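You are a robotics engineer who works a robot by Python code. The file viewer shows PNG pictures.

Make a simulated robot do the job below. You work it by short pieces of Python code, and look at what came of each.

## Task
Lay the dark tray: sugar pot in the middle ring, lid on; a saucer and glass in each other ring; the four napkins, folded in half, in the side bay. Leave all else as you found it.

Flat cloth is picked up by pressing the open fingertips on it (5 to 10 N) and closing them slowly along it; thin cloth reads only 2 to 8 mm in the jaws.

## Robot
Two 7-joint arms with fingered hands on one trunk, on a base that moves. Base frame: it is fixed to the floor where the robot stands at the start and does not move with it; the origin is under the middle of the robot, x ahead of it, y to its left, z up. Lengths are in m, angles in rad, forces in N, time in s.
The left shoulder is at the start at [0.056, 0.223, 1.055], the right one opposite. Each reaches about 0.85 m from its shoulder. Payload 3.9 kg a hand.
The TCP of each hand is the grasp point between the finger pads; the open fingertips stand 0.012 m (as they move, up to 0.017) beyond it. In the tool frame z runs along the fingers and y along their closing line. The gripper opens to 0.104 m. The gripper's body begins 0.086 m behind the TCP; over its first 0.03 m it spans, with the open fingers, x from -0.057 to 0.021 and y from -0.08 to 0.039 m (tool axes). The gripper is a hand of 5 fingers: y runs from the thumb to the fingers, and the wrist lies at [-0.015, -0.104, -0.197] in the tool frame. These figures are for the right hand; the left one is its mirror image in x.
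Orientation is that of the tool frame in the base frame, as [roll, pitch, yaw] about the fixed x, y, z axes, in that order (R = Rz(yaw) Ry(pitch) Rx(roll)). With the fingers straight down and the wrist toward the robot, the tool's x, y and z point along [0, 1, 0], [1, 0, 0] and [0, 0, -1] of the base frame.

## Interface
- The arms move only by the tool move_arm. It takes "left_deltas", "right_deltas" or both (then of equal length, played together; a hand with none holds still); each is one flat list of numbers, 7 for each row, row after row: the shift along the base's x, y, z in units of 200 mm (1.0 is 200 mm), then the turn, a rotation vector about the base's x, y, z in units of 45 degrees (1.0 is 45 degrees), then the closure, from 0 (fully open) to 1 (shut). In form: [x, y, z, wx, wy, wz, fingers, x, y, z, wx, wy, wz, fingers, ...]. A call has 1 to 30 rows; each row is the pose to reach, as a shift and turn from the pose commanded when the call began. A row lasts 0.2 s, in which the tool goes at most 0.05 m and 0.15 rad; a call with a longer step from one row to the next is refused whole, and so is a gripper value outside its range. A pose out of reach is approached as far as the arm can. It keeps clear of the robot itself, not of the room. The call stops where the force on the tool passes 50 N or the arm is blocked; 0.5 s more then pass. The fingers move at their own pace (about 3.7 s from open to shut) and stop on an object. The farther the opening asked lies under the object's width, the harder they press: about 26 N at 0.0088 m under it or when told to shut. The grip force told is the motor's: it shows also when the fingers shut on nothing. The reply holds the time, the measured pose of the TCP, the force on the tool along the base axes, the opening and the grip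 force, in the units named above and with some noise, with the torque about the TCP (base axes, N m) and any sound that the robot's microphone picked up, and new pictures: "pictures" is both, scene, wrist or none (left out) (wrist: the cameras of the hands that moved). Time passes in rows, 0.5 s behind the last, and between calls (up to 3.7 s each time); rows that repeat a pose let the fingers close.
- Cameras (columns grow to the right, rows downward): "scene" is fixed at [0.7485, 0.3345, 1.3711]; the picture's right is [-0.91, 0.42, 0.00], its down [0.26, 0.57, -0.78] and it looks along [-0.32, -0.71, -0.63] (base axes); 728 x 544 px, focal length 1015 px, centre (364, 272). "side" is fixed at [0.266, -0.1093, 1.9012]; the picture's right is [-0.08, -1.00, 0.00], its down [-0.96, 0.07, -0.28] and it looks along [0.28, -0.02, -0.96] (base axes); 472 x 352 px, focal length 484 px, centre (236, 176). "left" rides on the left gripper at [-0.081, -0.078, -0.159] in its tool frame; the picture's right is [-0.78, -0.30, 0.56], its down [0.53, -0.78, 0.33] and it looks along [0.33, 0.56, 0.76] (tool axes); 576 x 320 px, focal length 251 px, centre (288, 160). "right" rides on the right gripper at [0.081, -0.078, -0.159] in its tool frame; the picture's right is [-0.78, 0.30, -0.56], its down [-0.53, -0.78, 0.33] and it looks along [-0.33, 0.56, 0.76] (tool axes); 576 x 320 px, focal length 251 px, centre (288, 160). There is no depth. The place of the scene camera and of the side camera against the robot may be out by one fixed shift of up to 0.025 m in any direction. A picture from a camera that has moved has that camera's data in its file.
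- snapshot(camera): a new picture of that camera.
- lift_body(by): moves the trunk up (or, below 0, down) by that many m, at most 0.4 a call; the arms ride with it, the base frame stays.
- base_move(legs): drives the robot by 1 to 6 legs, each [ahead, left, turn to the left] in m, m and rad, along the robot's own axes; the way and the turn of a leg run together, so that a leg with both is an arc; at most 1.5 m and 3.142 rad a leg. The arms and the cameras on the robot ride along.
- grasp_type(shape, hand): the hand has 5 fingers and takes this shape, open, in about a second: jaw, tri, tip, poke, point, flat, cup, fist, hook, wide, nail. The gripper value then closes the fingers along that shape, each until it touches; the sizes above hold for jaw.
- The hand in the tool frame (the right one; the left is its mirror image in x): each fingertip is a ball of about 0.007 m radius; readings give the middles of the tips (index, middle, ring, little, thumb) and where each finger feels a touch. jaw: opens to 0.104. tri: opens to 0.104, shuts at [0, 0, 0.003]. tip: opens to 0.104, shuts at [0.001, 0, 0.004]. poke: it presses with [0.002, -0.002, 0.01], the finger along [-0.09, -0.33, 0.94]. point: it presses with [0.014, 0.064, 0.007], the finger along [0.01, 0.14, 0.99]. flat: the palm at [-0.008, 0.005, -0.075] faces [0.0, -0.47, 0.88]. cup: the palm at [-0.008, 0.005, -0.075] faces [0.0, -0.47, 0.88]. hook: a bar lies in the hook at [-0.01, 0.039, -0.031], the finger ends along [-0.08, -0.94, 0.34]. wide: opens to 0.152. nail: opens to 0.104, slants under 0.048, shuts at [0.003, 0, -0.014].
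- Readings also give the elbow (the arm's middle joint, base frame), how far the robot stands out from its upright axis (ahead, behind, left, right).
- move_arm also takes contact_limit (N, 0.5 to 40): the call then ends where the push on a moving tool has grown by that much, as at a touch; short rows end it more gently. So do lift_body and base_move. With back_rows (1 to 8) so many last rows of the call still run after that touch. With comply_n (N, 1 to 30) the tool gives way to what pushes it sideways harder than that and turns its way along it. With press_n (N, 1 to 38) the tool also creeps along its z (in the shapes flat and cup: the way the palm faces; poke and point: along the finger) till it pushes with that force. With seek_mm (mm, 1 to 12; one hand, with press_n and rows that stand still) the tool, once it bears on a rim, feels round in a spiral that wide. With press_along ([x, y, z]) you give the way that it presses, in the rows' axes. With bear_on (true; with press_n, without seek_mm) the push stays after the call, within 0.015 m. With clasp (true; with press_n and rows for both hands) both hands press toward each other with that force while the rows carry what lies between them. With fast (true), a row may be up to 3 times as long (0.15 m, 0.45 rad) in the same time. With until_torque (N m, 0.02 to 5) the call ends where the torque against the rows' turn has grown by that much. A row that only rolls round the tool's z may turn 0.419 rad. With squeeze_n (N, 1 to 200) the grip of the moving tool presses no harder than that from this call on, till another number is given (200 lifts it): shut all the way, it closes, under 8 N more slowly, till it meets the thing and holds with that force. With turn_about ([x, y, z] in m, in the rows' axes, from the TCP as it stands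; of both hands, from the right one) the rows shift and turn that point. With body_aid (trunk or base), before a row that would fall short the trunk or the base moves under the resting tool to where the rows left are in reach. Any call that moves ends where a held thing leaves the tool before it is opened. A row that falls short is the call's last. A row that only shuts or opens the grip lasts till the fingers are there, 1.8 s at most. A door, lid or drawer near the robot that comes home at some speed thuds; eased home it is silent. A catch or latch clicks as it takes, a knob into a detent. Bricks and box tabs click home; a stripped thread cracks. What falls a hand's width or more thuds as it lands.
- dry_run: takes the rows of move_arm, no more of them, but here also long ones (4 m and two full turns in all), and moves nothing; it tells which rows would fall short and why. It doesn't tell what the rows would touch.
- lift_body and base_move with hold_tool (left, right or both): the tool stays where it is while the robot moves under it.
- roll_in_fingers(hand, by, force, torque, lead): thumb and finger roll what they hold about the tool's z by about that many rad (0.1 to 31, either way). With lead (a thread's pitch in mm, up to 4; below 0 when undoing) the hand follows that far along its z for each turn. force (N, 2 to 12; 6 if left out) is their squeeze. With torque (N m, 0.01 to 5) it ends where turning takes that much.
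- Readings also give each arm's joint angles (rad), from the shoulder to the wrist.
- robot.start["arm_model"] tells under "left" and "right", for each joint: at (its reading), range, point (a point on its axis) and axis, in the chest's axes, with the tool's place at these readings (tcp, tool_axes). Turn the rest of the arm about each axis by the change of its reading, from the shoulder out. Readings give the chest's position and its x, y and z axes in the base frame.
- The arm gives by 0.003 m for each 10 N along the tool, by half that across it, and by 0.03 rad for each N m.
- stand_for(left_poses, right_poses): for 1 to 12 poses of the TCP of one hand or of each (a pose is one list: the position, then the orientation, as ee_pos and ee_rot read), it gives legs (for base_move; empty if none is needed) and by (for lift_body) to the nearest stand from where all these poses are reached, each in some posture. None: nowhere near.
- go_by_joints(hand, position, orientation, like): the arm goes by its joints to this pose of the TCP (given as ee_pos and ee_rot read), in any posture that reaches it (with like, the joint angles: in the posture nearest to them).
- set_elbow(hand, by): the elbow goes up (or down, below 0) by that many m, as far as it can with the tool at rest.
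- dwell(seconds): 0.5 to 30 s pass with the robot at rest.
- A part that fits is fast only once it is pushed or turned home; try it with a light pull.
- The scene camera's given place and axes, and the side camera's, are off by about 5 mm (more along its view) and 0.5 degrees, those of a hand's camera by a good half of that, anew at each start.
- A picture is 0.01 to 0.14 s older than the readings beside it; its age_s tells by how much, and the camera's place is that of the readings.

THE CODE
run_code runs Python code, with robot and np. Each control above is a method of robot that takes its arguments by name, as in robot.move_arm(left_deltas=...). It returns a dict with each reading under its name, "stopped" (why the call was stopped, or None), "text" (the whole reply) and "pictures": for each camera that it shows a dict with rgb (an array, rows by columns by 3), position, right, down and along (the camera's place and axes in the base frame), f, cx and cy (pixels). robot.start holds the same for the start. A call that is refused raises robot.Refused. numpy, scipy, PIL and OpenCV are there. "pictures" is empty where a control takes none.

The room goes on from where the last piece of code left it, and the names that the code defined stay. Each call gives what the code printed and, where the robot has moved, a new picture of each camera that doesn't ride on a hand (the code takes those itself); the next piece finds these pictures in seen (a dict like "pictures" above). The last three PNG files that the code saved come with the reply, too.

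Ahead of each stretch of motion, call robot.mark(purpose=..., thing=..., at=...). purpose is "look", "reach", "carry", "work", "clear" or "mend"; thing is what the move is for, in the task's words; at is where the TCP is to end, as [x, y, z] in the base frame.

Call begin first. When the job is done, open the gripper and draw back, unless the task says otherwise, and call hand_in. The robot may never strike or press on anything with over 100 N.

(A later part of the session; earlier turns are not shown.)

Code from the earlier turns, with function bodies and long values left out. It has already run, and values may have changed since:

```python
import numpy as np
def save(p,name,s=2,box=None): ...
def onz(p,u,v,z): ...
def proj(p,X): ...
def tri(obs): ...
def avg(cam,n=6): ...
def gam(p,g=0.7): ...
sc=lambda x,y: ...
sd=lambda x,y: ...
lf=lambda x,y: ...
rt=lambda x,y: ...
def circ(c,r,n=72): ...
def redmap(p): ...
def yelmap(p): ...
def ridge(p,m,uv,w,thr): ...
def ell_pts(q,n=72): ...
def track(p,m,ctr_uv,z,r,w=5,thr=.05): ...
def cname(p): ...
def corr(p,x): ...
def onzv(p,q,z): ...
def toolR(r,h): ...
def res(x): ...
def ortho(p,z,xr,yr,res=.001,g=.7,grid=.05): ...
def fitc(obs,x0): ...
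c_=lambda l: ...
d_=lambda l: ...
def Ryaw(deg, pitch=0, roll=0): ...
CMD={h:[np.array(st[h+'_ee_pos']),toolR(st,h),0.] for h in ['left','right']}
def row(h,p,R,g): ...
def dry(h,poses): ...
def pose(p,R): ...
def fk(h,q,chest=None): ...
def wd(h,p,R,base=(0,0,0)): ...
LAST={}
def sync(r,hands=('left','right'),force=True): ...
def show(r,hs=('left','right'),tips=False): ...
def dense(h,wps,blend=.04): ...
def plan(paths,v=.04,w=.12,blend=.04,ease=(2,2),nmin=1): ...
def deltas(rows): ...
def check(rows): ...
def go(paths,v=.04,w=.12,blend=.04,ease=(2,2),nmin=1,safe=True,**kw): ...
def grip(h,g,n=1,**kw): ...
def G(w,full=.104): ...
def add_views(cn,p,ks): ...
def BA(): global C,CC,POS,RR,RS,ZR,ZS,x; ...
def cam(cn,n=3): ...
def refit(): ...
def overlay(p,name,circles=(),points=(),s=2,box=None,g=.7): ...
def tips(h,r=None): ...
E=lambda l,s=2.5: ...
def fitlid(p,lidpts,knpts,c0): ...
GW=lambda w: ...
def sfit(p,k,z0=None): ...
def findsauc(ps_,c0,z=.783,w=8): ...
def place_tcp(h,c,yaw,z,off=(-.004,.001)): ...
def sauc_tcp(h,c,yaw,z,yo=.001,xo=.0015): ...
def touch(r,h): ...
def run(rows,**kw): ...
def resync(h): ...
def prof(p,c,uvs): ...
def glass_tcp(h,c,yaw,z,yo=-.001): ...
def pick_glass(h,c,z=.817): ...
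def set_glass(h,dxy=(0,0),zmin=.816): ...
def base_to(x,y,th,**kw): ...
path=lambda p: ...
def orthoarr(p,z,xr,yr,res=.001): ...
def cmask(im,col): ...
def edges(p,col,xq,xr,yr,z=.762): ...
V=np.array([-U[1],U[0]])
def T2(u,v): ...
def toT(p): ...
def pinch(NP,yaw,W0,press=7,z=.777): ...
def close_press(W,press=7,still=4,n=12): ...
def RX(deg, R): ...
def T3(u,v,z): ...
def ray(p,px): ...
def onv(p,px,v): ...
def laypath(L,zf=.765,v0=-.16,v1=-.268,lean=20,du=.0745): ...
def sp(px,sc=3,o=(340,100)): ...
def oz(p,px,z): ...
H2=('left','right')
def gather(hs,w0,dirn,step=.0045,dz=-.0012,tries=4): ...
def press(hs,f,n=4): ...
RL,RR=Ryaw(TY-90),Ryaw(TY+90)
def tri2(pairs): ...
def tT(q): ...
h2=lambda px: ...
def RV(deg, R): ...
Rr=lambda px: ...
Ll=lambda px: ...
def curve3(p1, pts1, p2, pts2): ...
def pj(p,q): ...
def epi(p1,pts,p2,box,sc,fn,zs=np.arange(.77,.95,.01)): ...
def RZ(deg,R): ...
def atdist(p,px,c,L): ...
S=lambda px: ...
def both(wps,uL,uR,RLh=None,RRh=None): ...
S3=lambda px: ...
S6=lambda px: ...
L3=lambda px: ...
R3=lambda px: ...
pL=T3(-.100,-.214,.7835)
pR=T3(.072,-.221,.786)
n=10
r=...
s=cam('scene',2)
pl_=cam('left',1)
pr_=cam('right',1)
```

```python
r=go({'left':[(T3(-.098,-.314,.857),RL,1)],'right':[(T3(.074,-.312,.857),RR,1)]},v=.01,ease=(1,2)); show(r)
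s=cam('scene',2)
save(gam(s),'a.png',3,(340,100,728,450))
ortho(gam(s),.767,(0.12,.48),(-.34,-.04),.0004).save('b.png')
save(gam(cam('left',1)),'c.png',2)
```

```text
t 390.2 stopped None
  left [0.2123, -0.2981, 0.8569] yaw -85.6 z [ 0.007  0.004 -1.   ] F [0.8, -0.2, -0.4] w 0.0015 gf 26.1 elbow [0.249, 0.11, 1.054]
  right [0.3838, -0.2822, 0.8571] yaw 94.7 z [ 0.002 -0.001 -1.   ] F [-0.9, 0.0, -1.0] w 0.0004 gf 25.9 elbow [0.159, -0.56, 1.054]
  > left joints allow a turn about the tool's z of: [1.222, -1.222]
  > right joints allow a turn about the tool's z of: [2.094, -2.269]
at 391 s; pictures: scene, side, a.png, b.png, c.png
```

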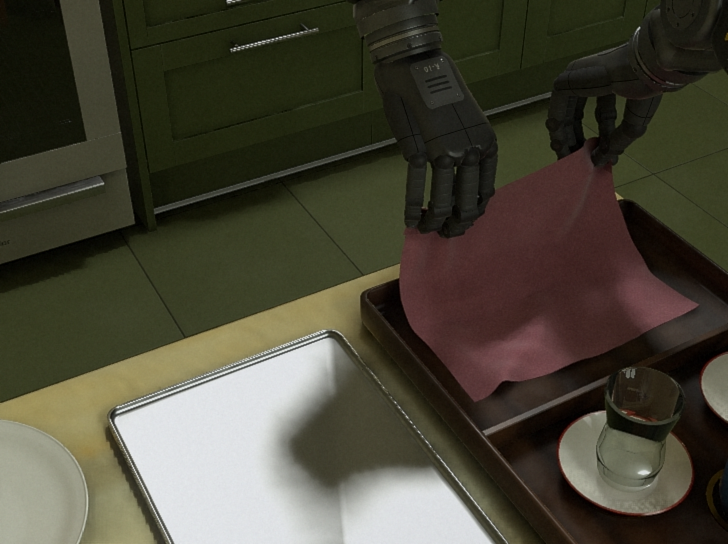

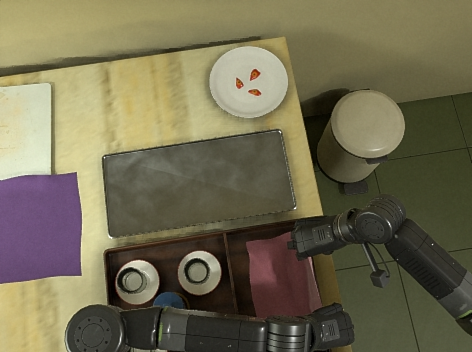

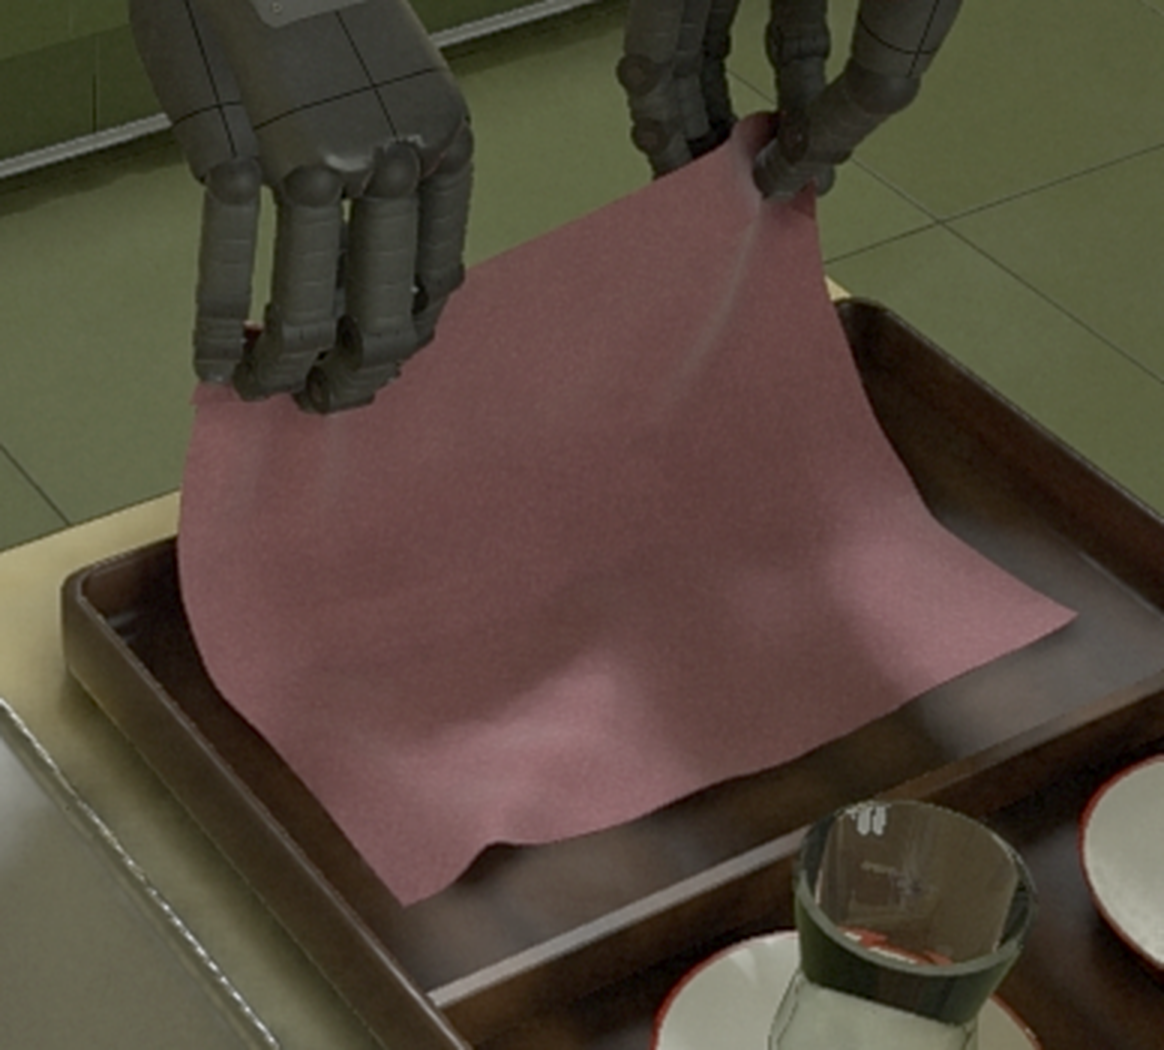

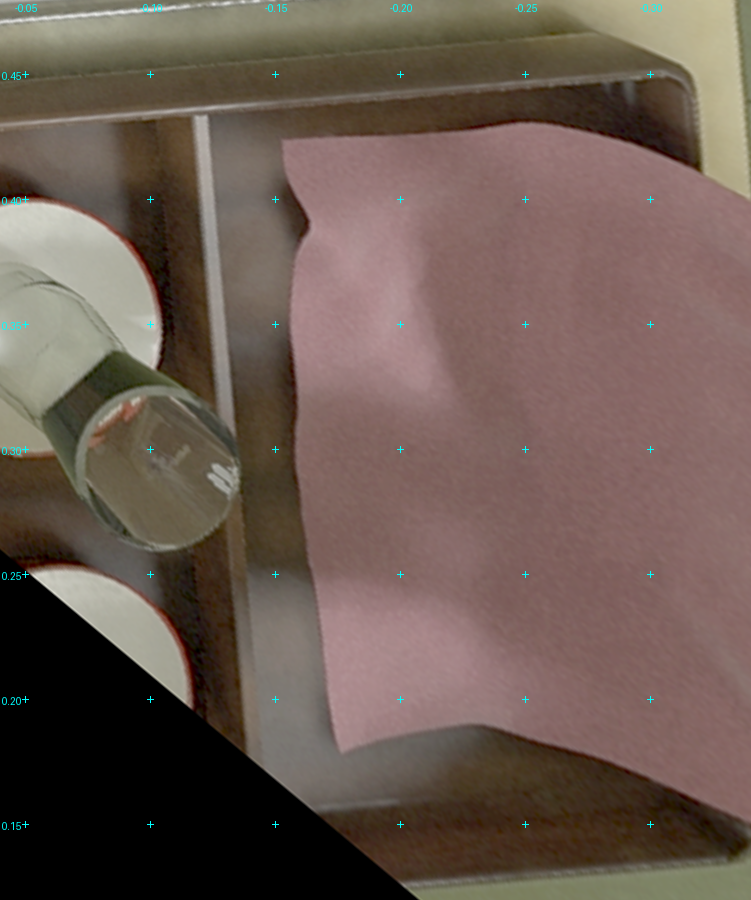

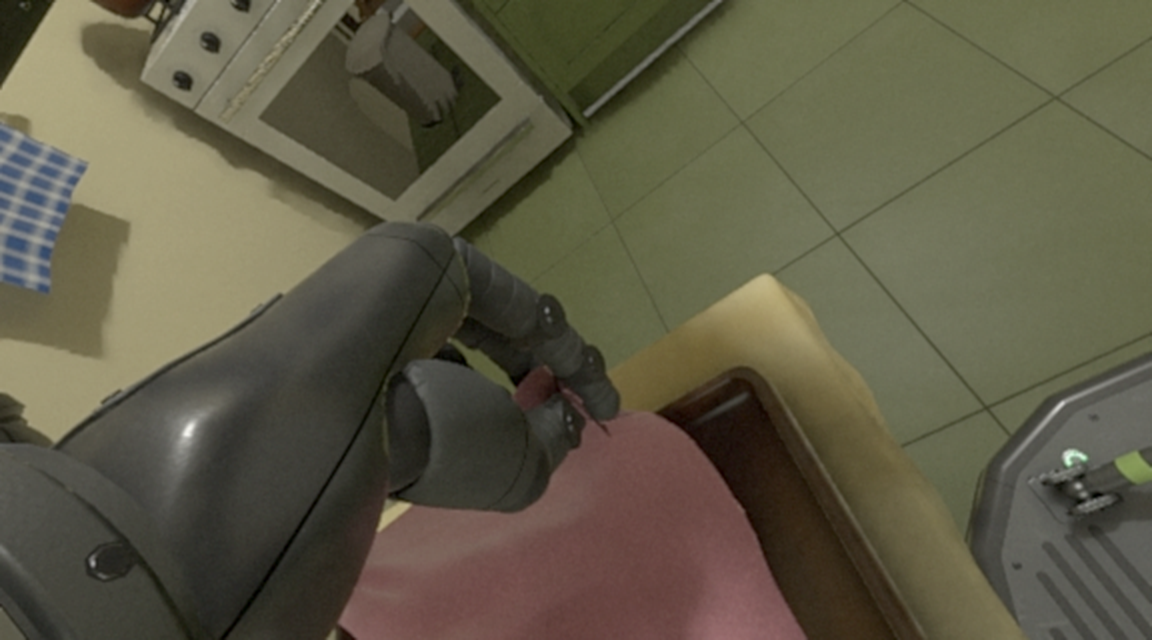

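```python
P=both([(-.288,.838,0),(-.238,.812,0),(-.19,.796,0),(-.195,.781,0)],-.098,.074)
P['left']=[(p-np.r_[V,0]*.001,R,g) for p,R,g in P['left']]; P['right']=[(p+np.r_[V,0]*.002,R,g) for p,R,g in P['right']]
robot.mark(purpose='work',thing='pink napkin',at=P['right'][-1][0].tolist())
r=go(P,v=.012,blend=.008,ease=(2,3)); show(r)
s=cam('scene',2)
save(gam(s),'a.png',3,(340,100,728,450))
save(gam(cam('left',1)),'b.png',2)
save(gam(cam('right',1)),'c.png',2)
```

```text
t 394.9 stopped None
  left [0.2028, -0.1812, 0.783] yaw -85.7 z [ 0.007  0.001 -1.   ] F [1.4, -1.2, 2.9] w 0.0015 gf 26.4 elbow [0.237, 0.225, 1.011]
  right [0.3743, -0.1637, 0.7815] yaw 94.7 z [ 0.003 -0.001 -1.   ] F [-1.6, 0.5, 1.7] w 0.0004 gf 26.4 elbow [0.213, -0.504, 1.022]
  > left joints allow a turn about the tool's z of: [2.793, -2.443]
  > right joints allow a turn about the tool's z of: [1.92, -2.443]
at 395 s; pictures: scene, side, a.png, b.png, c.png
```

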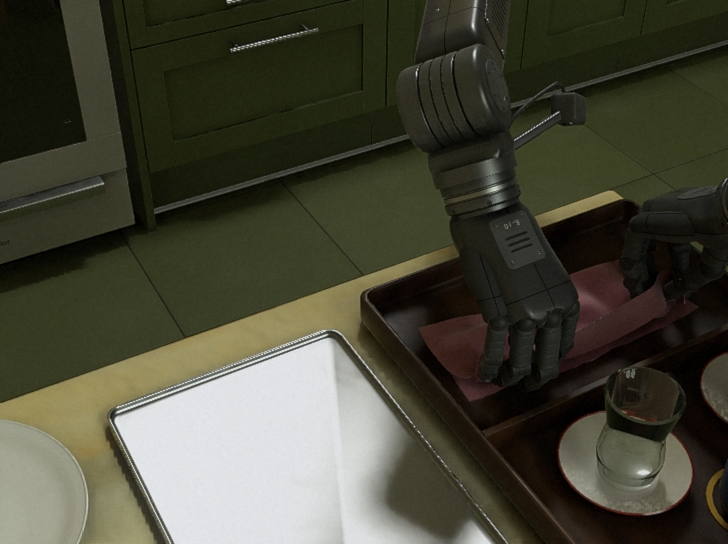

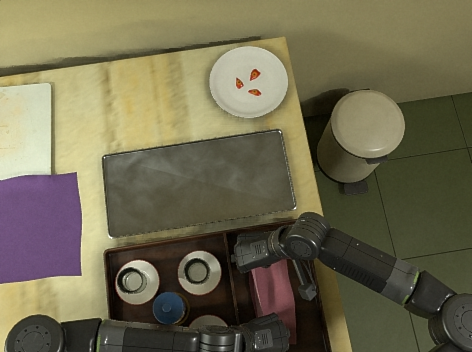

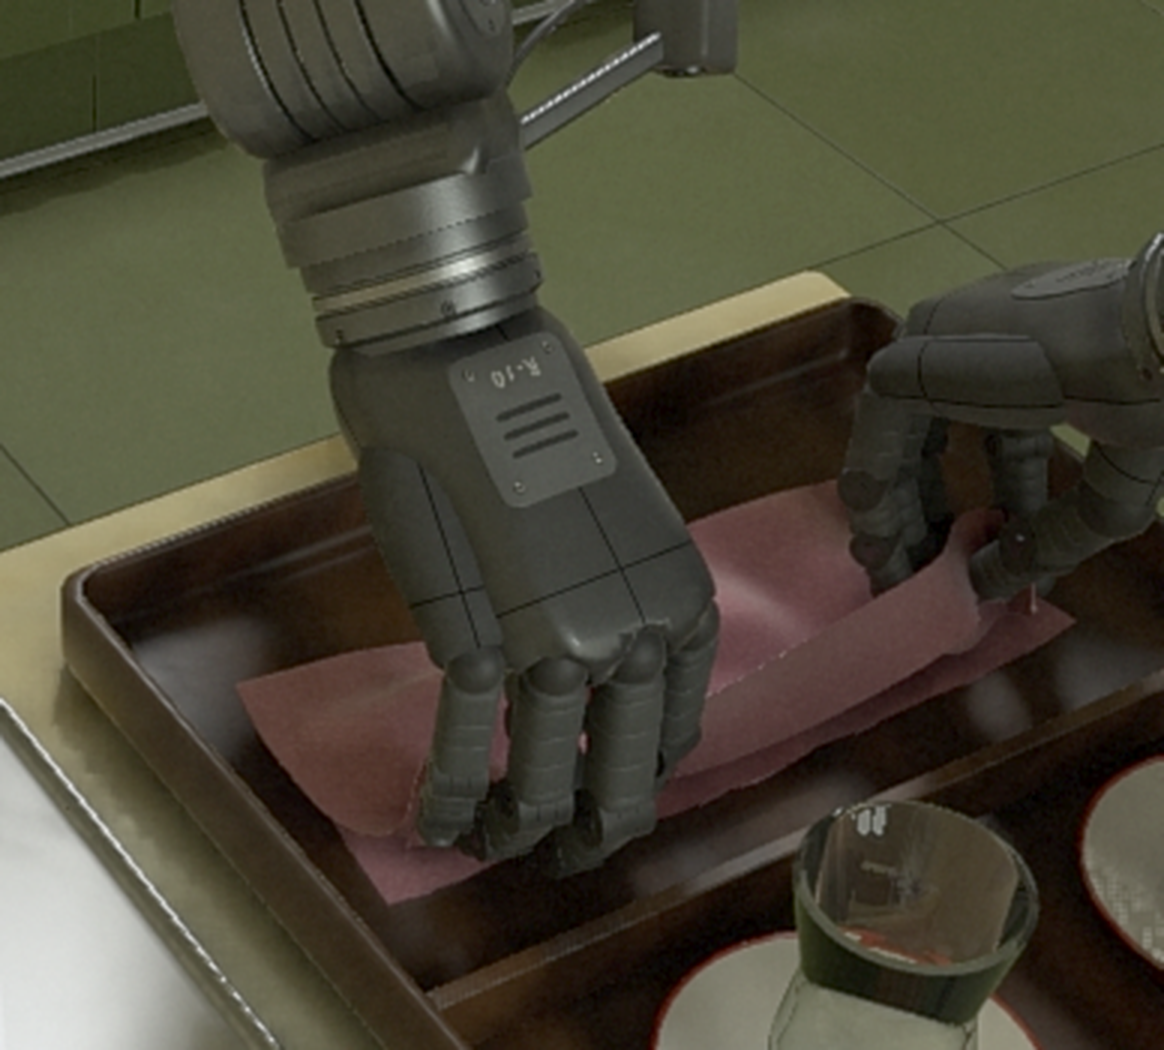

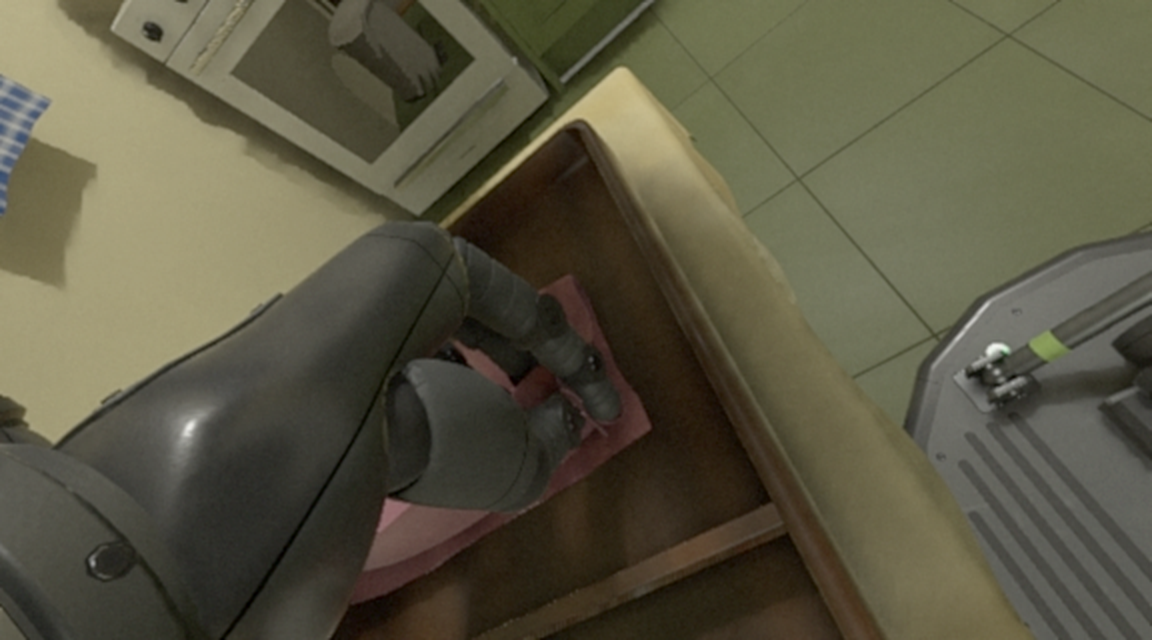

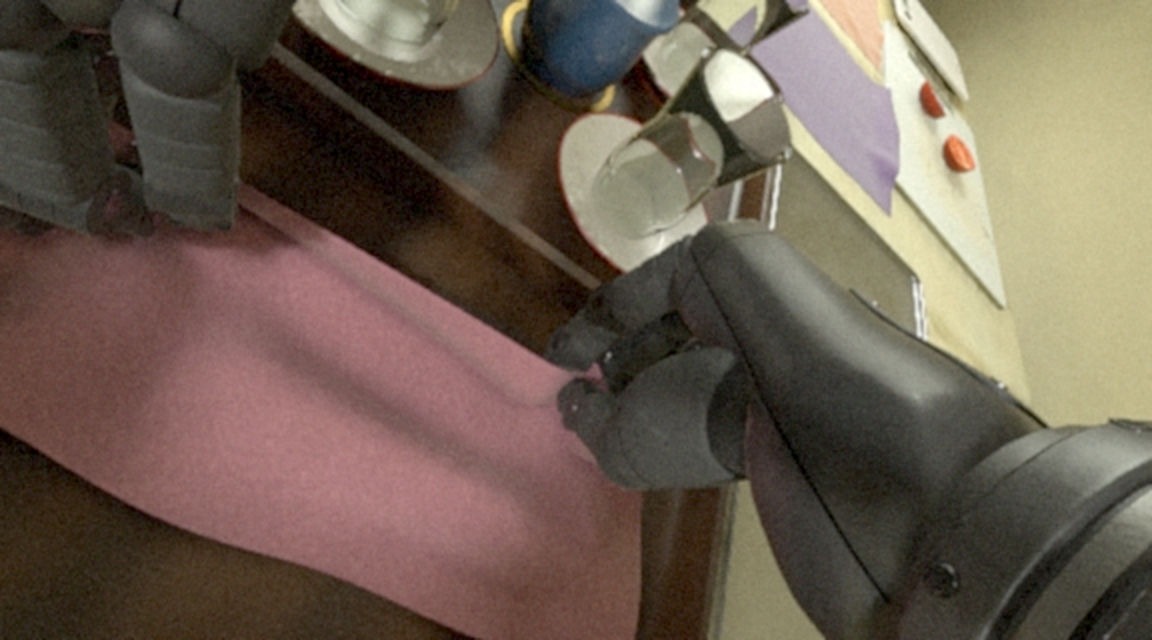

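```python
def ungather(hs,w1,dirn,z,step=.0045):
    p0={h:CMD[h][0].copy() for h in hs}; n=int(np.ceil(w1/step)); rows={}
    for h in hs:
        ws=np.linspace(0,w1,n+1)[1:]
        rows[h]=[(np.r_[p0[h][:2]-np.array(dirn[:2])*max(x-.005,0)/2,p0[h][2]+(z[h]-p0[h][2])*min(1,(i+1)/3)],CMD[h][1],G(x)) for i,x in enumerate(ws)]
    r=run(rows); print('ungather',r['stopped'],[(r[h+'_grip_width'],r[h+'_ft_force']) for h in hs]); return r
robot.mark(purpose='work',thing='pink napkin',at=T3(.074,-.212,.778).tolist())
r=ungather(H2,.043,V,{'left':.7775,'right':.778}); show(r)
save(gam(cam('scene',1)),'a.png',3,(340,100,728,450))
save(gam(cam('left',1)),'b.png',2)
save(gam(cam('right',1)),'c.png',2)
```

```text
ungather None [(0.0467, [-0.3, -0.2, 3.9]), (0.0456, [0.6, 0.1, 0.5])]
t 397.7 stopped None
  left [0.204, -0.1997, 0.7787] yaw -85.7 z [ 0.007 -0.001 -1.   ] F [-0.3, -0.2, 3.9] w 0.0467 gf 0.1 elbow [0.241, 0.206, 1.009]
  right [0.3756, -0.1828, 0.779] yaw 94.7 z [ 0.003 -0.003 -1.   ] F [0.6, 0.1, 0.5] w 0.0456 gf 0.1 elbow [0.205, -0.514, 1.024]
  > left joints allow a turn about the tool's z of: [2.443, -2.269]
  > right joints allow a turn about the tool's z of: [2.094, -2.443]
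at 398 s; pictures: scene, side, a.png, b.png, c.png
```

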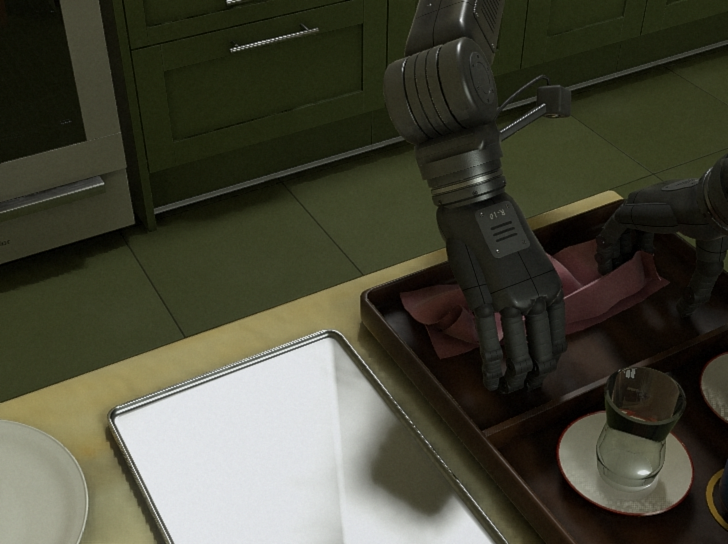

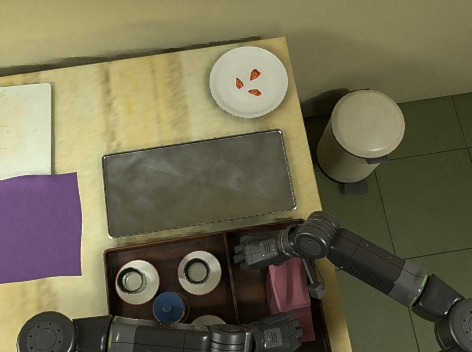

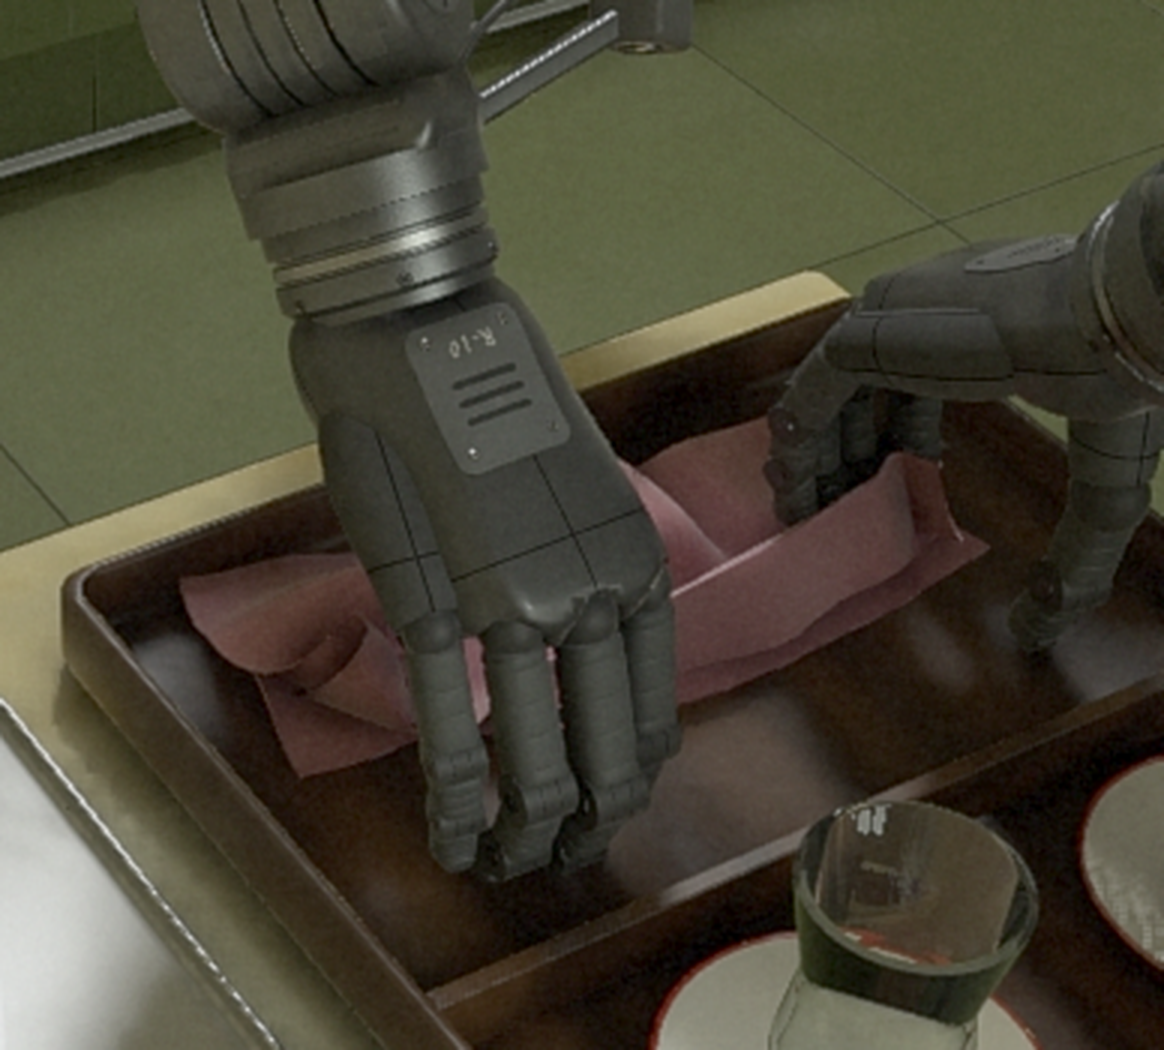

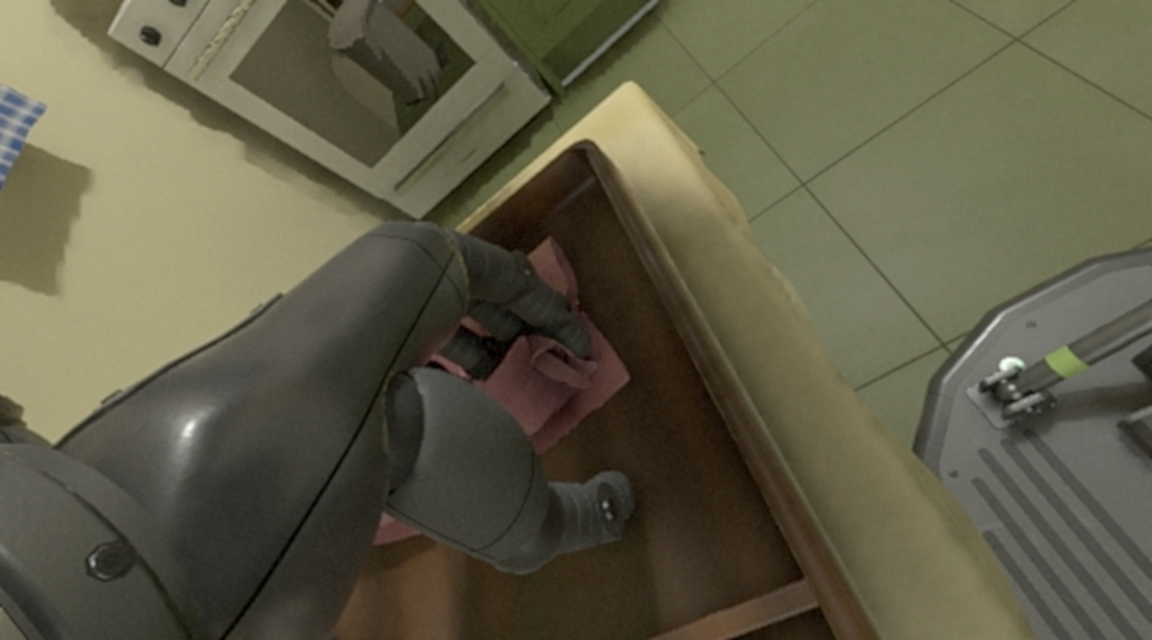

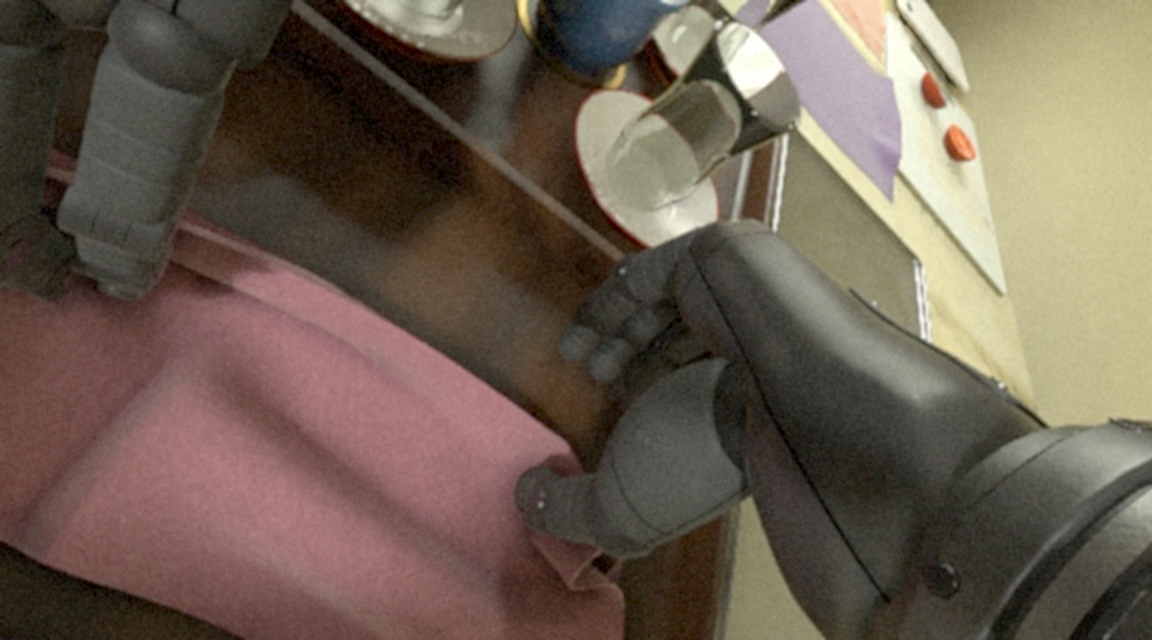

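```python
resync('left'); resync('right')
a={h:tT(CMD[h][0]) for h in H2}; print(a)
robot.mark(purpose='mend',thing='pink napkin',at=T3(.074,-.23,.786).tolist())
n=10; rows={}
for h in H2:
    rows[h]=[(T3(a[h][0],a[h][1]-.004,.7855),CMD[h][1],G(.045))]*2+[(T3(a[h][0],a[h][1]-.004-.015*min(1,(i+1)/n),.7855),CMD[h][1],G(max(0,.045*(1-(i+1)/n)))) for i in range(n+2)]
r=run(rows); show(r,tips=True)
save(gam(cam('scene',1)),'a.png',3,(340,100,728,450))
r=go({'left':[(T3(a['left'][0],-.245,.86),RL,1)],'right':[(T3(a['right'][0]-.001,-.245,.86),RR,1)]},v=.014,ease=(2,2)); show(r)
save(gam(cam('scene',1)),'b.png',3,(340,100,728,450))
save(gam(cam('left',1)),'c.png',2)
```

```text
{'left': array([-0.0986, -0.2153,  0.7787]), 'right': array([ 0.0738, -0.2121,  0.779 ])}
t 401.3 stopped None
  left [0.206, -0.2184, 0.7847] yaw -85.6 z [ 0.007  0.004 -1.   ] F [0.0, 0.2, 0.5] w 0.0 gf 25.6 elbow [0.245, 0.187, 1.011]
   tips [[-0.0047, 0.0046, 0.0049], [0.0111, 0.003, 0.005], [0.028, -0.0004, -0.0003], [0.0429, 0.0004, -0.0119], [-0.0002, -0.0076, 0.005]]
  right [0.3774, -0.2017, 0.7848] yaw 94.7 z [ 0.002 -0.001 -1.   ] F [0.2, 0.4, -0.8] w 0.0 gf 14.7 elbow [0.196, -0.525, 1.025]
   tips [[0.0064, 0.0019, 0.0041], [-0.0116, 0.0009, 0.0054], [-0.028, 0.0009, -0.0003], [-0.0422, 0.0026, -0.0117], [-0.0007, -0.0066, 0.0044]]
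  > left_mean force: [0.0, -0.08, 0.28]
  > right_mean force: [0.17, 0.26, -0.61]
  > left joints allow a turn about the tool's z of: [2.094, -1.92]
  > right joints allow a turn about the tool's z of: [1.92, -2.443]
t 405.5 stopped None
  left [0.2067, -0.2293, 0.8586] yaw -85.6 z [-0.005  0.    -1.   ] F [-0.3, -0.2, -0.8] w 0.0 gf 25.6 elbow [0.249, 0.178, 1.056]
  right [0.3771, -0.2156, 0.8591] yaw 94.5 z [-0.002  0.001 -1.   ] F [0.0, 0.2, -0.7] w 0.0 gf 2.7 elbow [0.188, -0.535, 1.055]
  > left joints allow a turn about the tool's z of: [1.92, -1.92]
  > right joints allow a turn about the tool's z of: [2.094, -2.443]
at 408 s; pictures: scene, side, a.png, b.png, c.png
```

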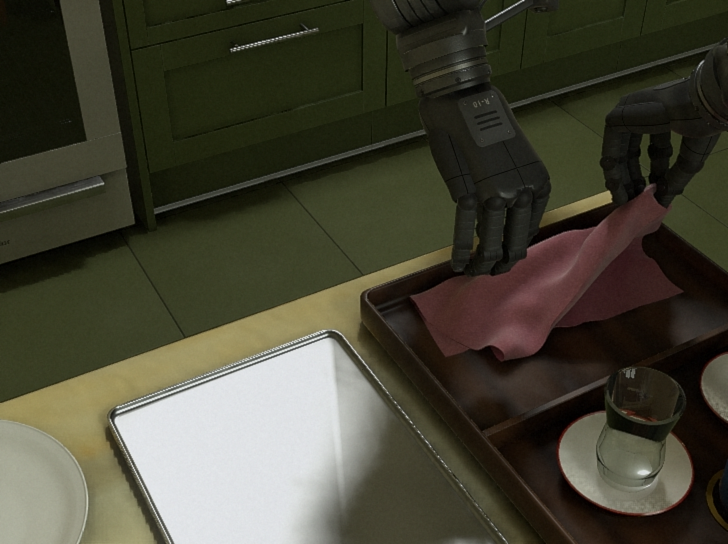

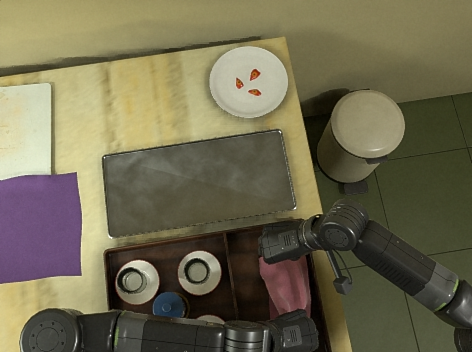

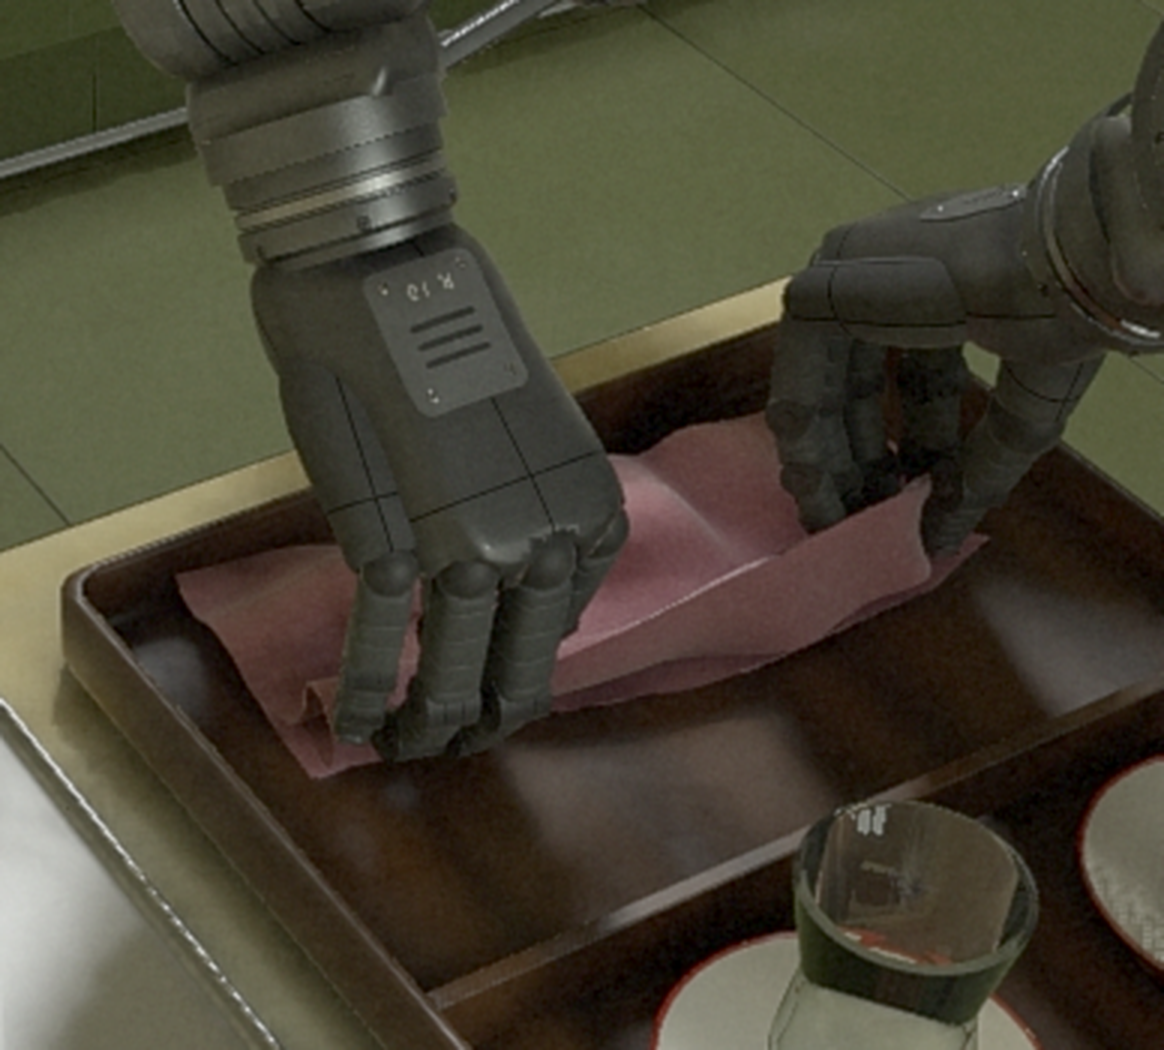

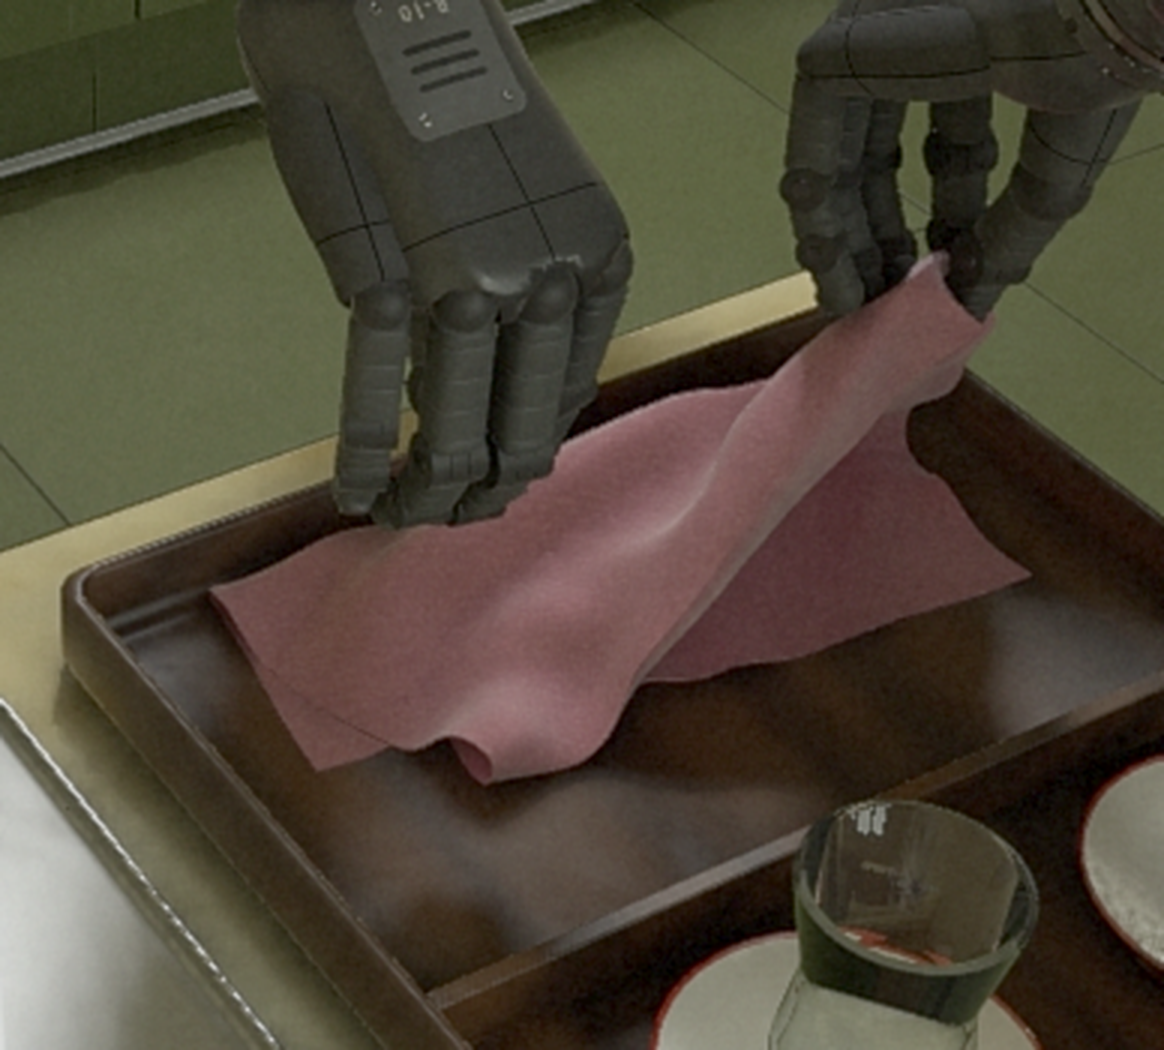

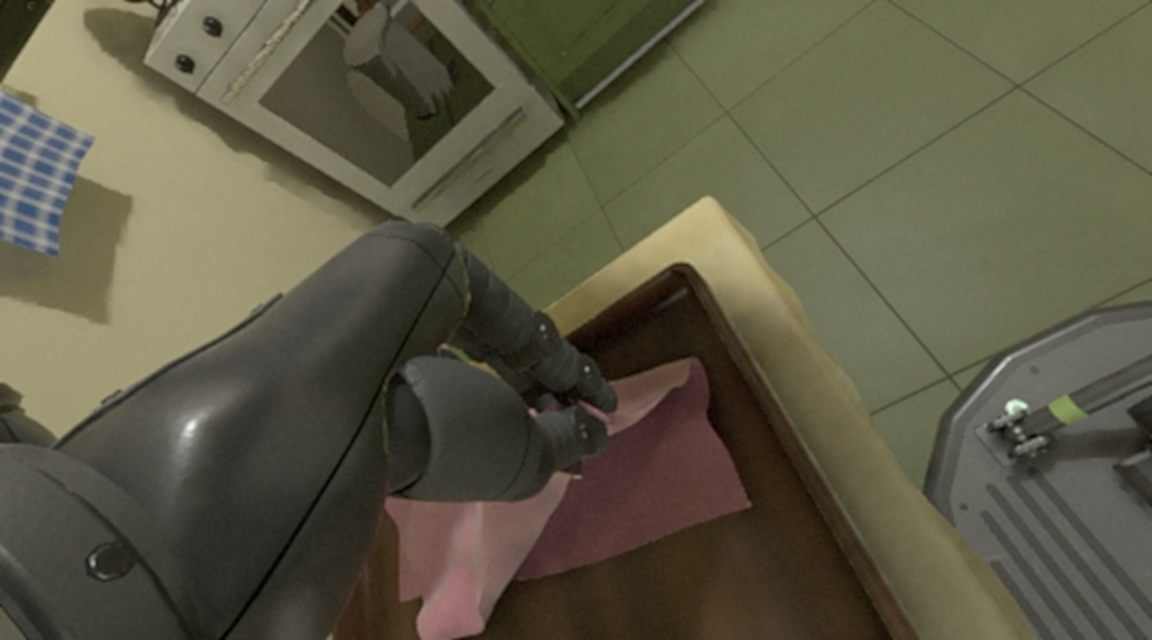

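```python
s=cam('scene',3); pl_=cam('left',3); pr_=cam('right',3)
save(gam(s),'a.png',6,(400,260,600,390))
save(gam(pr_),'b.png',3,(0,50,380,320))
print(LAST['r']['text'])
```

```text
t: 405.5
left_ee_pos: [0.2067, -0.2293, 0.8586]
left_ee_rot: [3.142, 0.005, 0.077]
left_ft_force: [-0.3, -0.2, -0.8]
left_torque: [0.0, -0.03, 0.01]
left_grip_width: 0.0
left_gripper_force: 25.6
left_shape: jaw
left_fingertips: [[-0.0073, 0.004, 0.004], [0.0106, 0.0036, 0.0054], [0.028, -0.0004, -0.0003], [0.0429, 0.0004, -0.0119], [0.0015, -0.0055, 0.0027]]
left_joint angles: [1.73, 0.091, -1.567, 1.927, 1.381, -0.953, 0.325]
left_elbow: [0.249, 0.178, 1.056]
right_ee_pos: [0.3771, -0.2156, 0.8591]
right_ee_rot: [3.14, -0.002, -3.063]
right_ft_force: [0.0, 0.2, -0.7]
right_torque: [0.0, 0.02, 0.02]
right_grip_width: 0.0
right_gripper_force: 2.7
right_shape: jaw
right_fingertips: [[0.0072, 0.0033, 0.0037], [-0.0118, 0.0042, 0.0051], [-0.028, 0.0032, 0.0002], [-0.0424, 0.0055, -0.0115], [-0.0013, -0.0031, 0.0029]]
right_joint angles: [1.719, 0.93, -1.55, 1.721, 2.051, -1.14, -0.887]
right_elbow: [0.188, -0.535, 1.055]
left joints allow a turn about the tool's z of: [1.92, -1.92]
right joints allow a turn about the tool's z of: [2.094, -2.443]
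trunk travel left (down, up): [-0.18, 0.212]
robot x, y, heading: [-0.1173, -0.0846, 0.076]
stands out: [0.55, 0.42, 0.29, 0.54]
chest position: [-0.0972, -0.0839, 1.0623]
chest axes: [[0.984, 0.0766, -0.1609], [-0.0774, 0.997, 0.0016], [0.1606, 0.0109, 0.987]]
at 417 s; pictures: a.png, b.png
```

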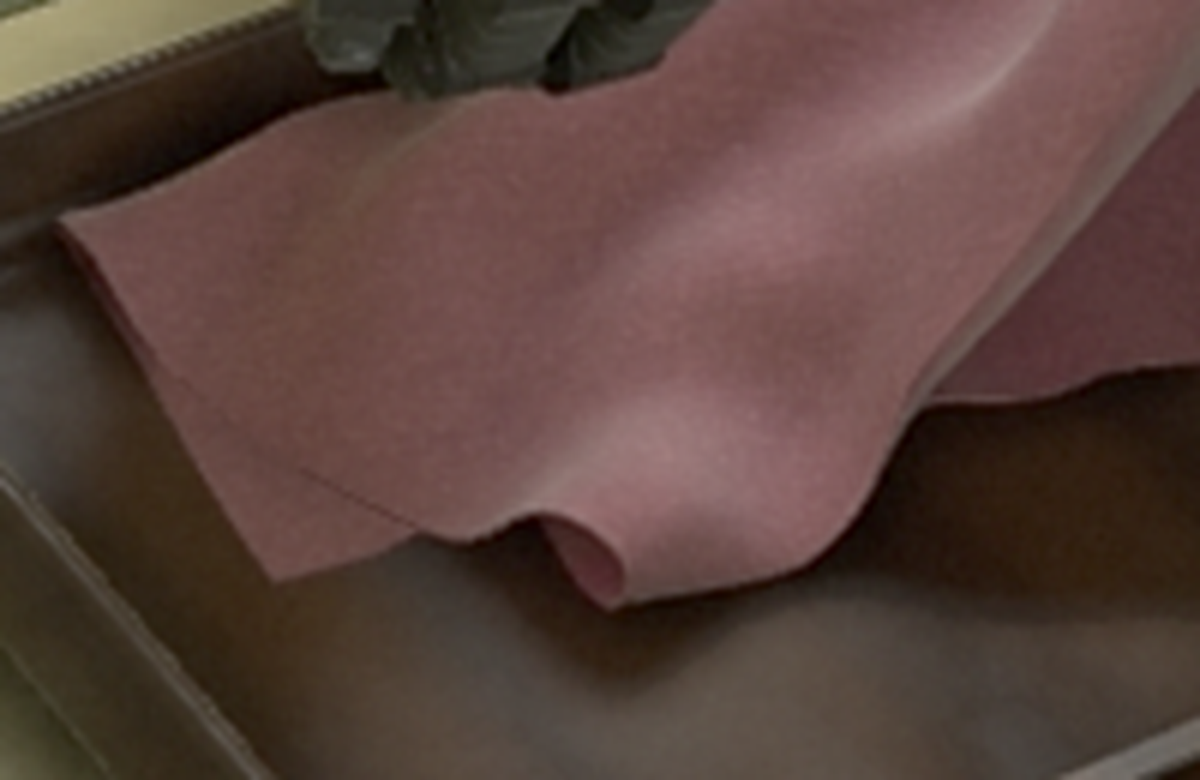

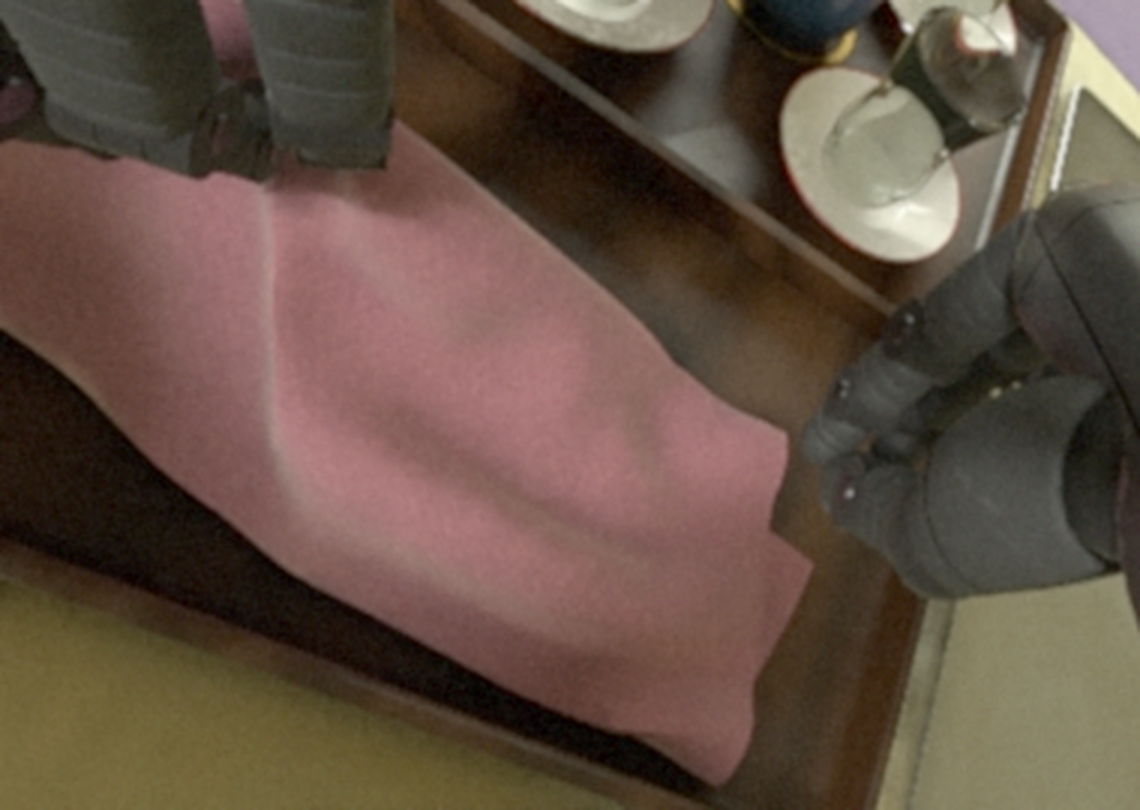

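```python
S6=lambda px:sp(px,6,(400,260))
curve3(s,[S6(x) for x in ((470,543),(510,522),(545,512),(590,525),(620,560))],pr_,[R3(x) for x in ((770,560),(771,525),(778,490),(786,460),(786,432))])
print('front'); curve3(s,[S6(x) for x in ((700,580),(800,550),(870,470),(930,370))],pr_,[R3(x) for x in ((786,432),(730,405),(680,365),(620,300),(520,215))])
print([tT(oz(s,S6(x),.766)) for x in ((612,608),(277,580),(420,533),(930,405))])
```

```text
[ 0.0902 -0.2331  0.7705] 0.0001 [258. 219.]
[ 0.0866 -0.2292  0.7762] 0.0001 [259. 214.]
[ 0.0841 -0.2245  0.7807] 0.0 [260. 208.]
[ 0.0815 -0.2176  0.7827] 0.0 [262. 201.]
[ 0.0802 -0.2116  0.7804] 0.0001 [262. 196.]
front
[ 0.0687 -0.2079  0.7744] 0.0001 [252. 189.]
[ 0.0518 -0.2073  0.773 ] 0.0002 [239. 181.]
[ 0.0386 -0.2095  0.7808] 0.0002 [230. 174.]
[ 0.0274 -0.2129  0.7923] 0.0 [223. 168.]
[array([ 0.077, -0.216,  0.766]), array([ 0.1156, -0.2436,  0.766 ]), array([ 0.0923, -0.242 ,  0.766 ]), array([ 0.0113, -0.229 ,  0.766 ])]
at 417 s; pictures: none, as the robot has not moved
```

```python
resync('right')
pR=T3(.057,-.219,.7795)
robot.mark(purpose='mend',thing='pink napkin',at=pR.tolist())
r=go({'right':[(pR+[0,0,.035],RR,G(.04)),(pR,RR,G(.04))]},v=.014,blend=.02,ease=(2,3)); show(r,('right',),tips=True)
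save(gam(cam('right',1)),'b.png',2)
r=run({'right':[(CMD['right'][0],RR,g) for g in list(np.linspace(G(.04),1,9)[1:])+[1]*2]}); show(r,tips=True)
save(gam(cam('scene',2)),'a.png',3,(340,100,728,450))
save(gam(cam('right',2)),'c.png',2)
```

```text
t 420.9 stopped None
  right [0.36, -0.1908, 0.779] yaw 94.5 z [-0.002  0.001 -1.   ] F [-0.1, -0.2, -0.3] w 0.0391 gf 0.0 elbow [0.194, -0.527, 1.023]
   tips [[0.0062, 0.0265, 0.0041], [-0.0107, 0.0264, 0.0035], [-0.0276, 0.0272, 0.0005], [-0.0426, 0.0303, -0.0125], [0.0001, -0.028, 0.0029]]
  > right joints allow a turn about the tool's z of: [0.873, -2.618]
t 426.2 stopped None
  left [0.2065, -0.2293, 0.8585] yaw -85.6 z [-0.005  0.    -1.   ] F [-0.2, -0.2, -0.6] w 0.0 gf 26.1 elbow [0.249, 0.178, 1.056]
   tips [[-0.0065, 0.003, 0.0041], [0.0114, 0.0054, 0.0046], [0.028, -0.0004, -0.0003], [0.0429, 0.0004, -0.0119], [0.0015, -0.0055, 0.0027]]
  right [0.36, -0.1909, 0.7796] yaw 94.5 z [-0.002  0.001 -1.   ] F [0.2, -0.1, 0.4] w 0.0065 gf 26.5 elbow [0.194, -0.527, 1.024]
   tips [[0.0053, 0.0108, 0.0028], [-0.0104, 0.0092, 0.0019], [-0.028, 0.0063, 0.0002], [-0.0433, 0.008, -0.012], [0.0011, -0.0017, -0.0002]]
  > left_mean force: [-0.22, -0.29, -0.64]
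  > right_mean force: [-0.01, -0.01, -0.45]
  > right joints allow a turn about the tool's z of: [0.873, -2.618]
at 427 s; pictures: scene, side, b.png, a.png, c.png
```

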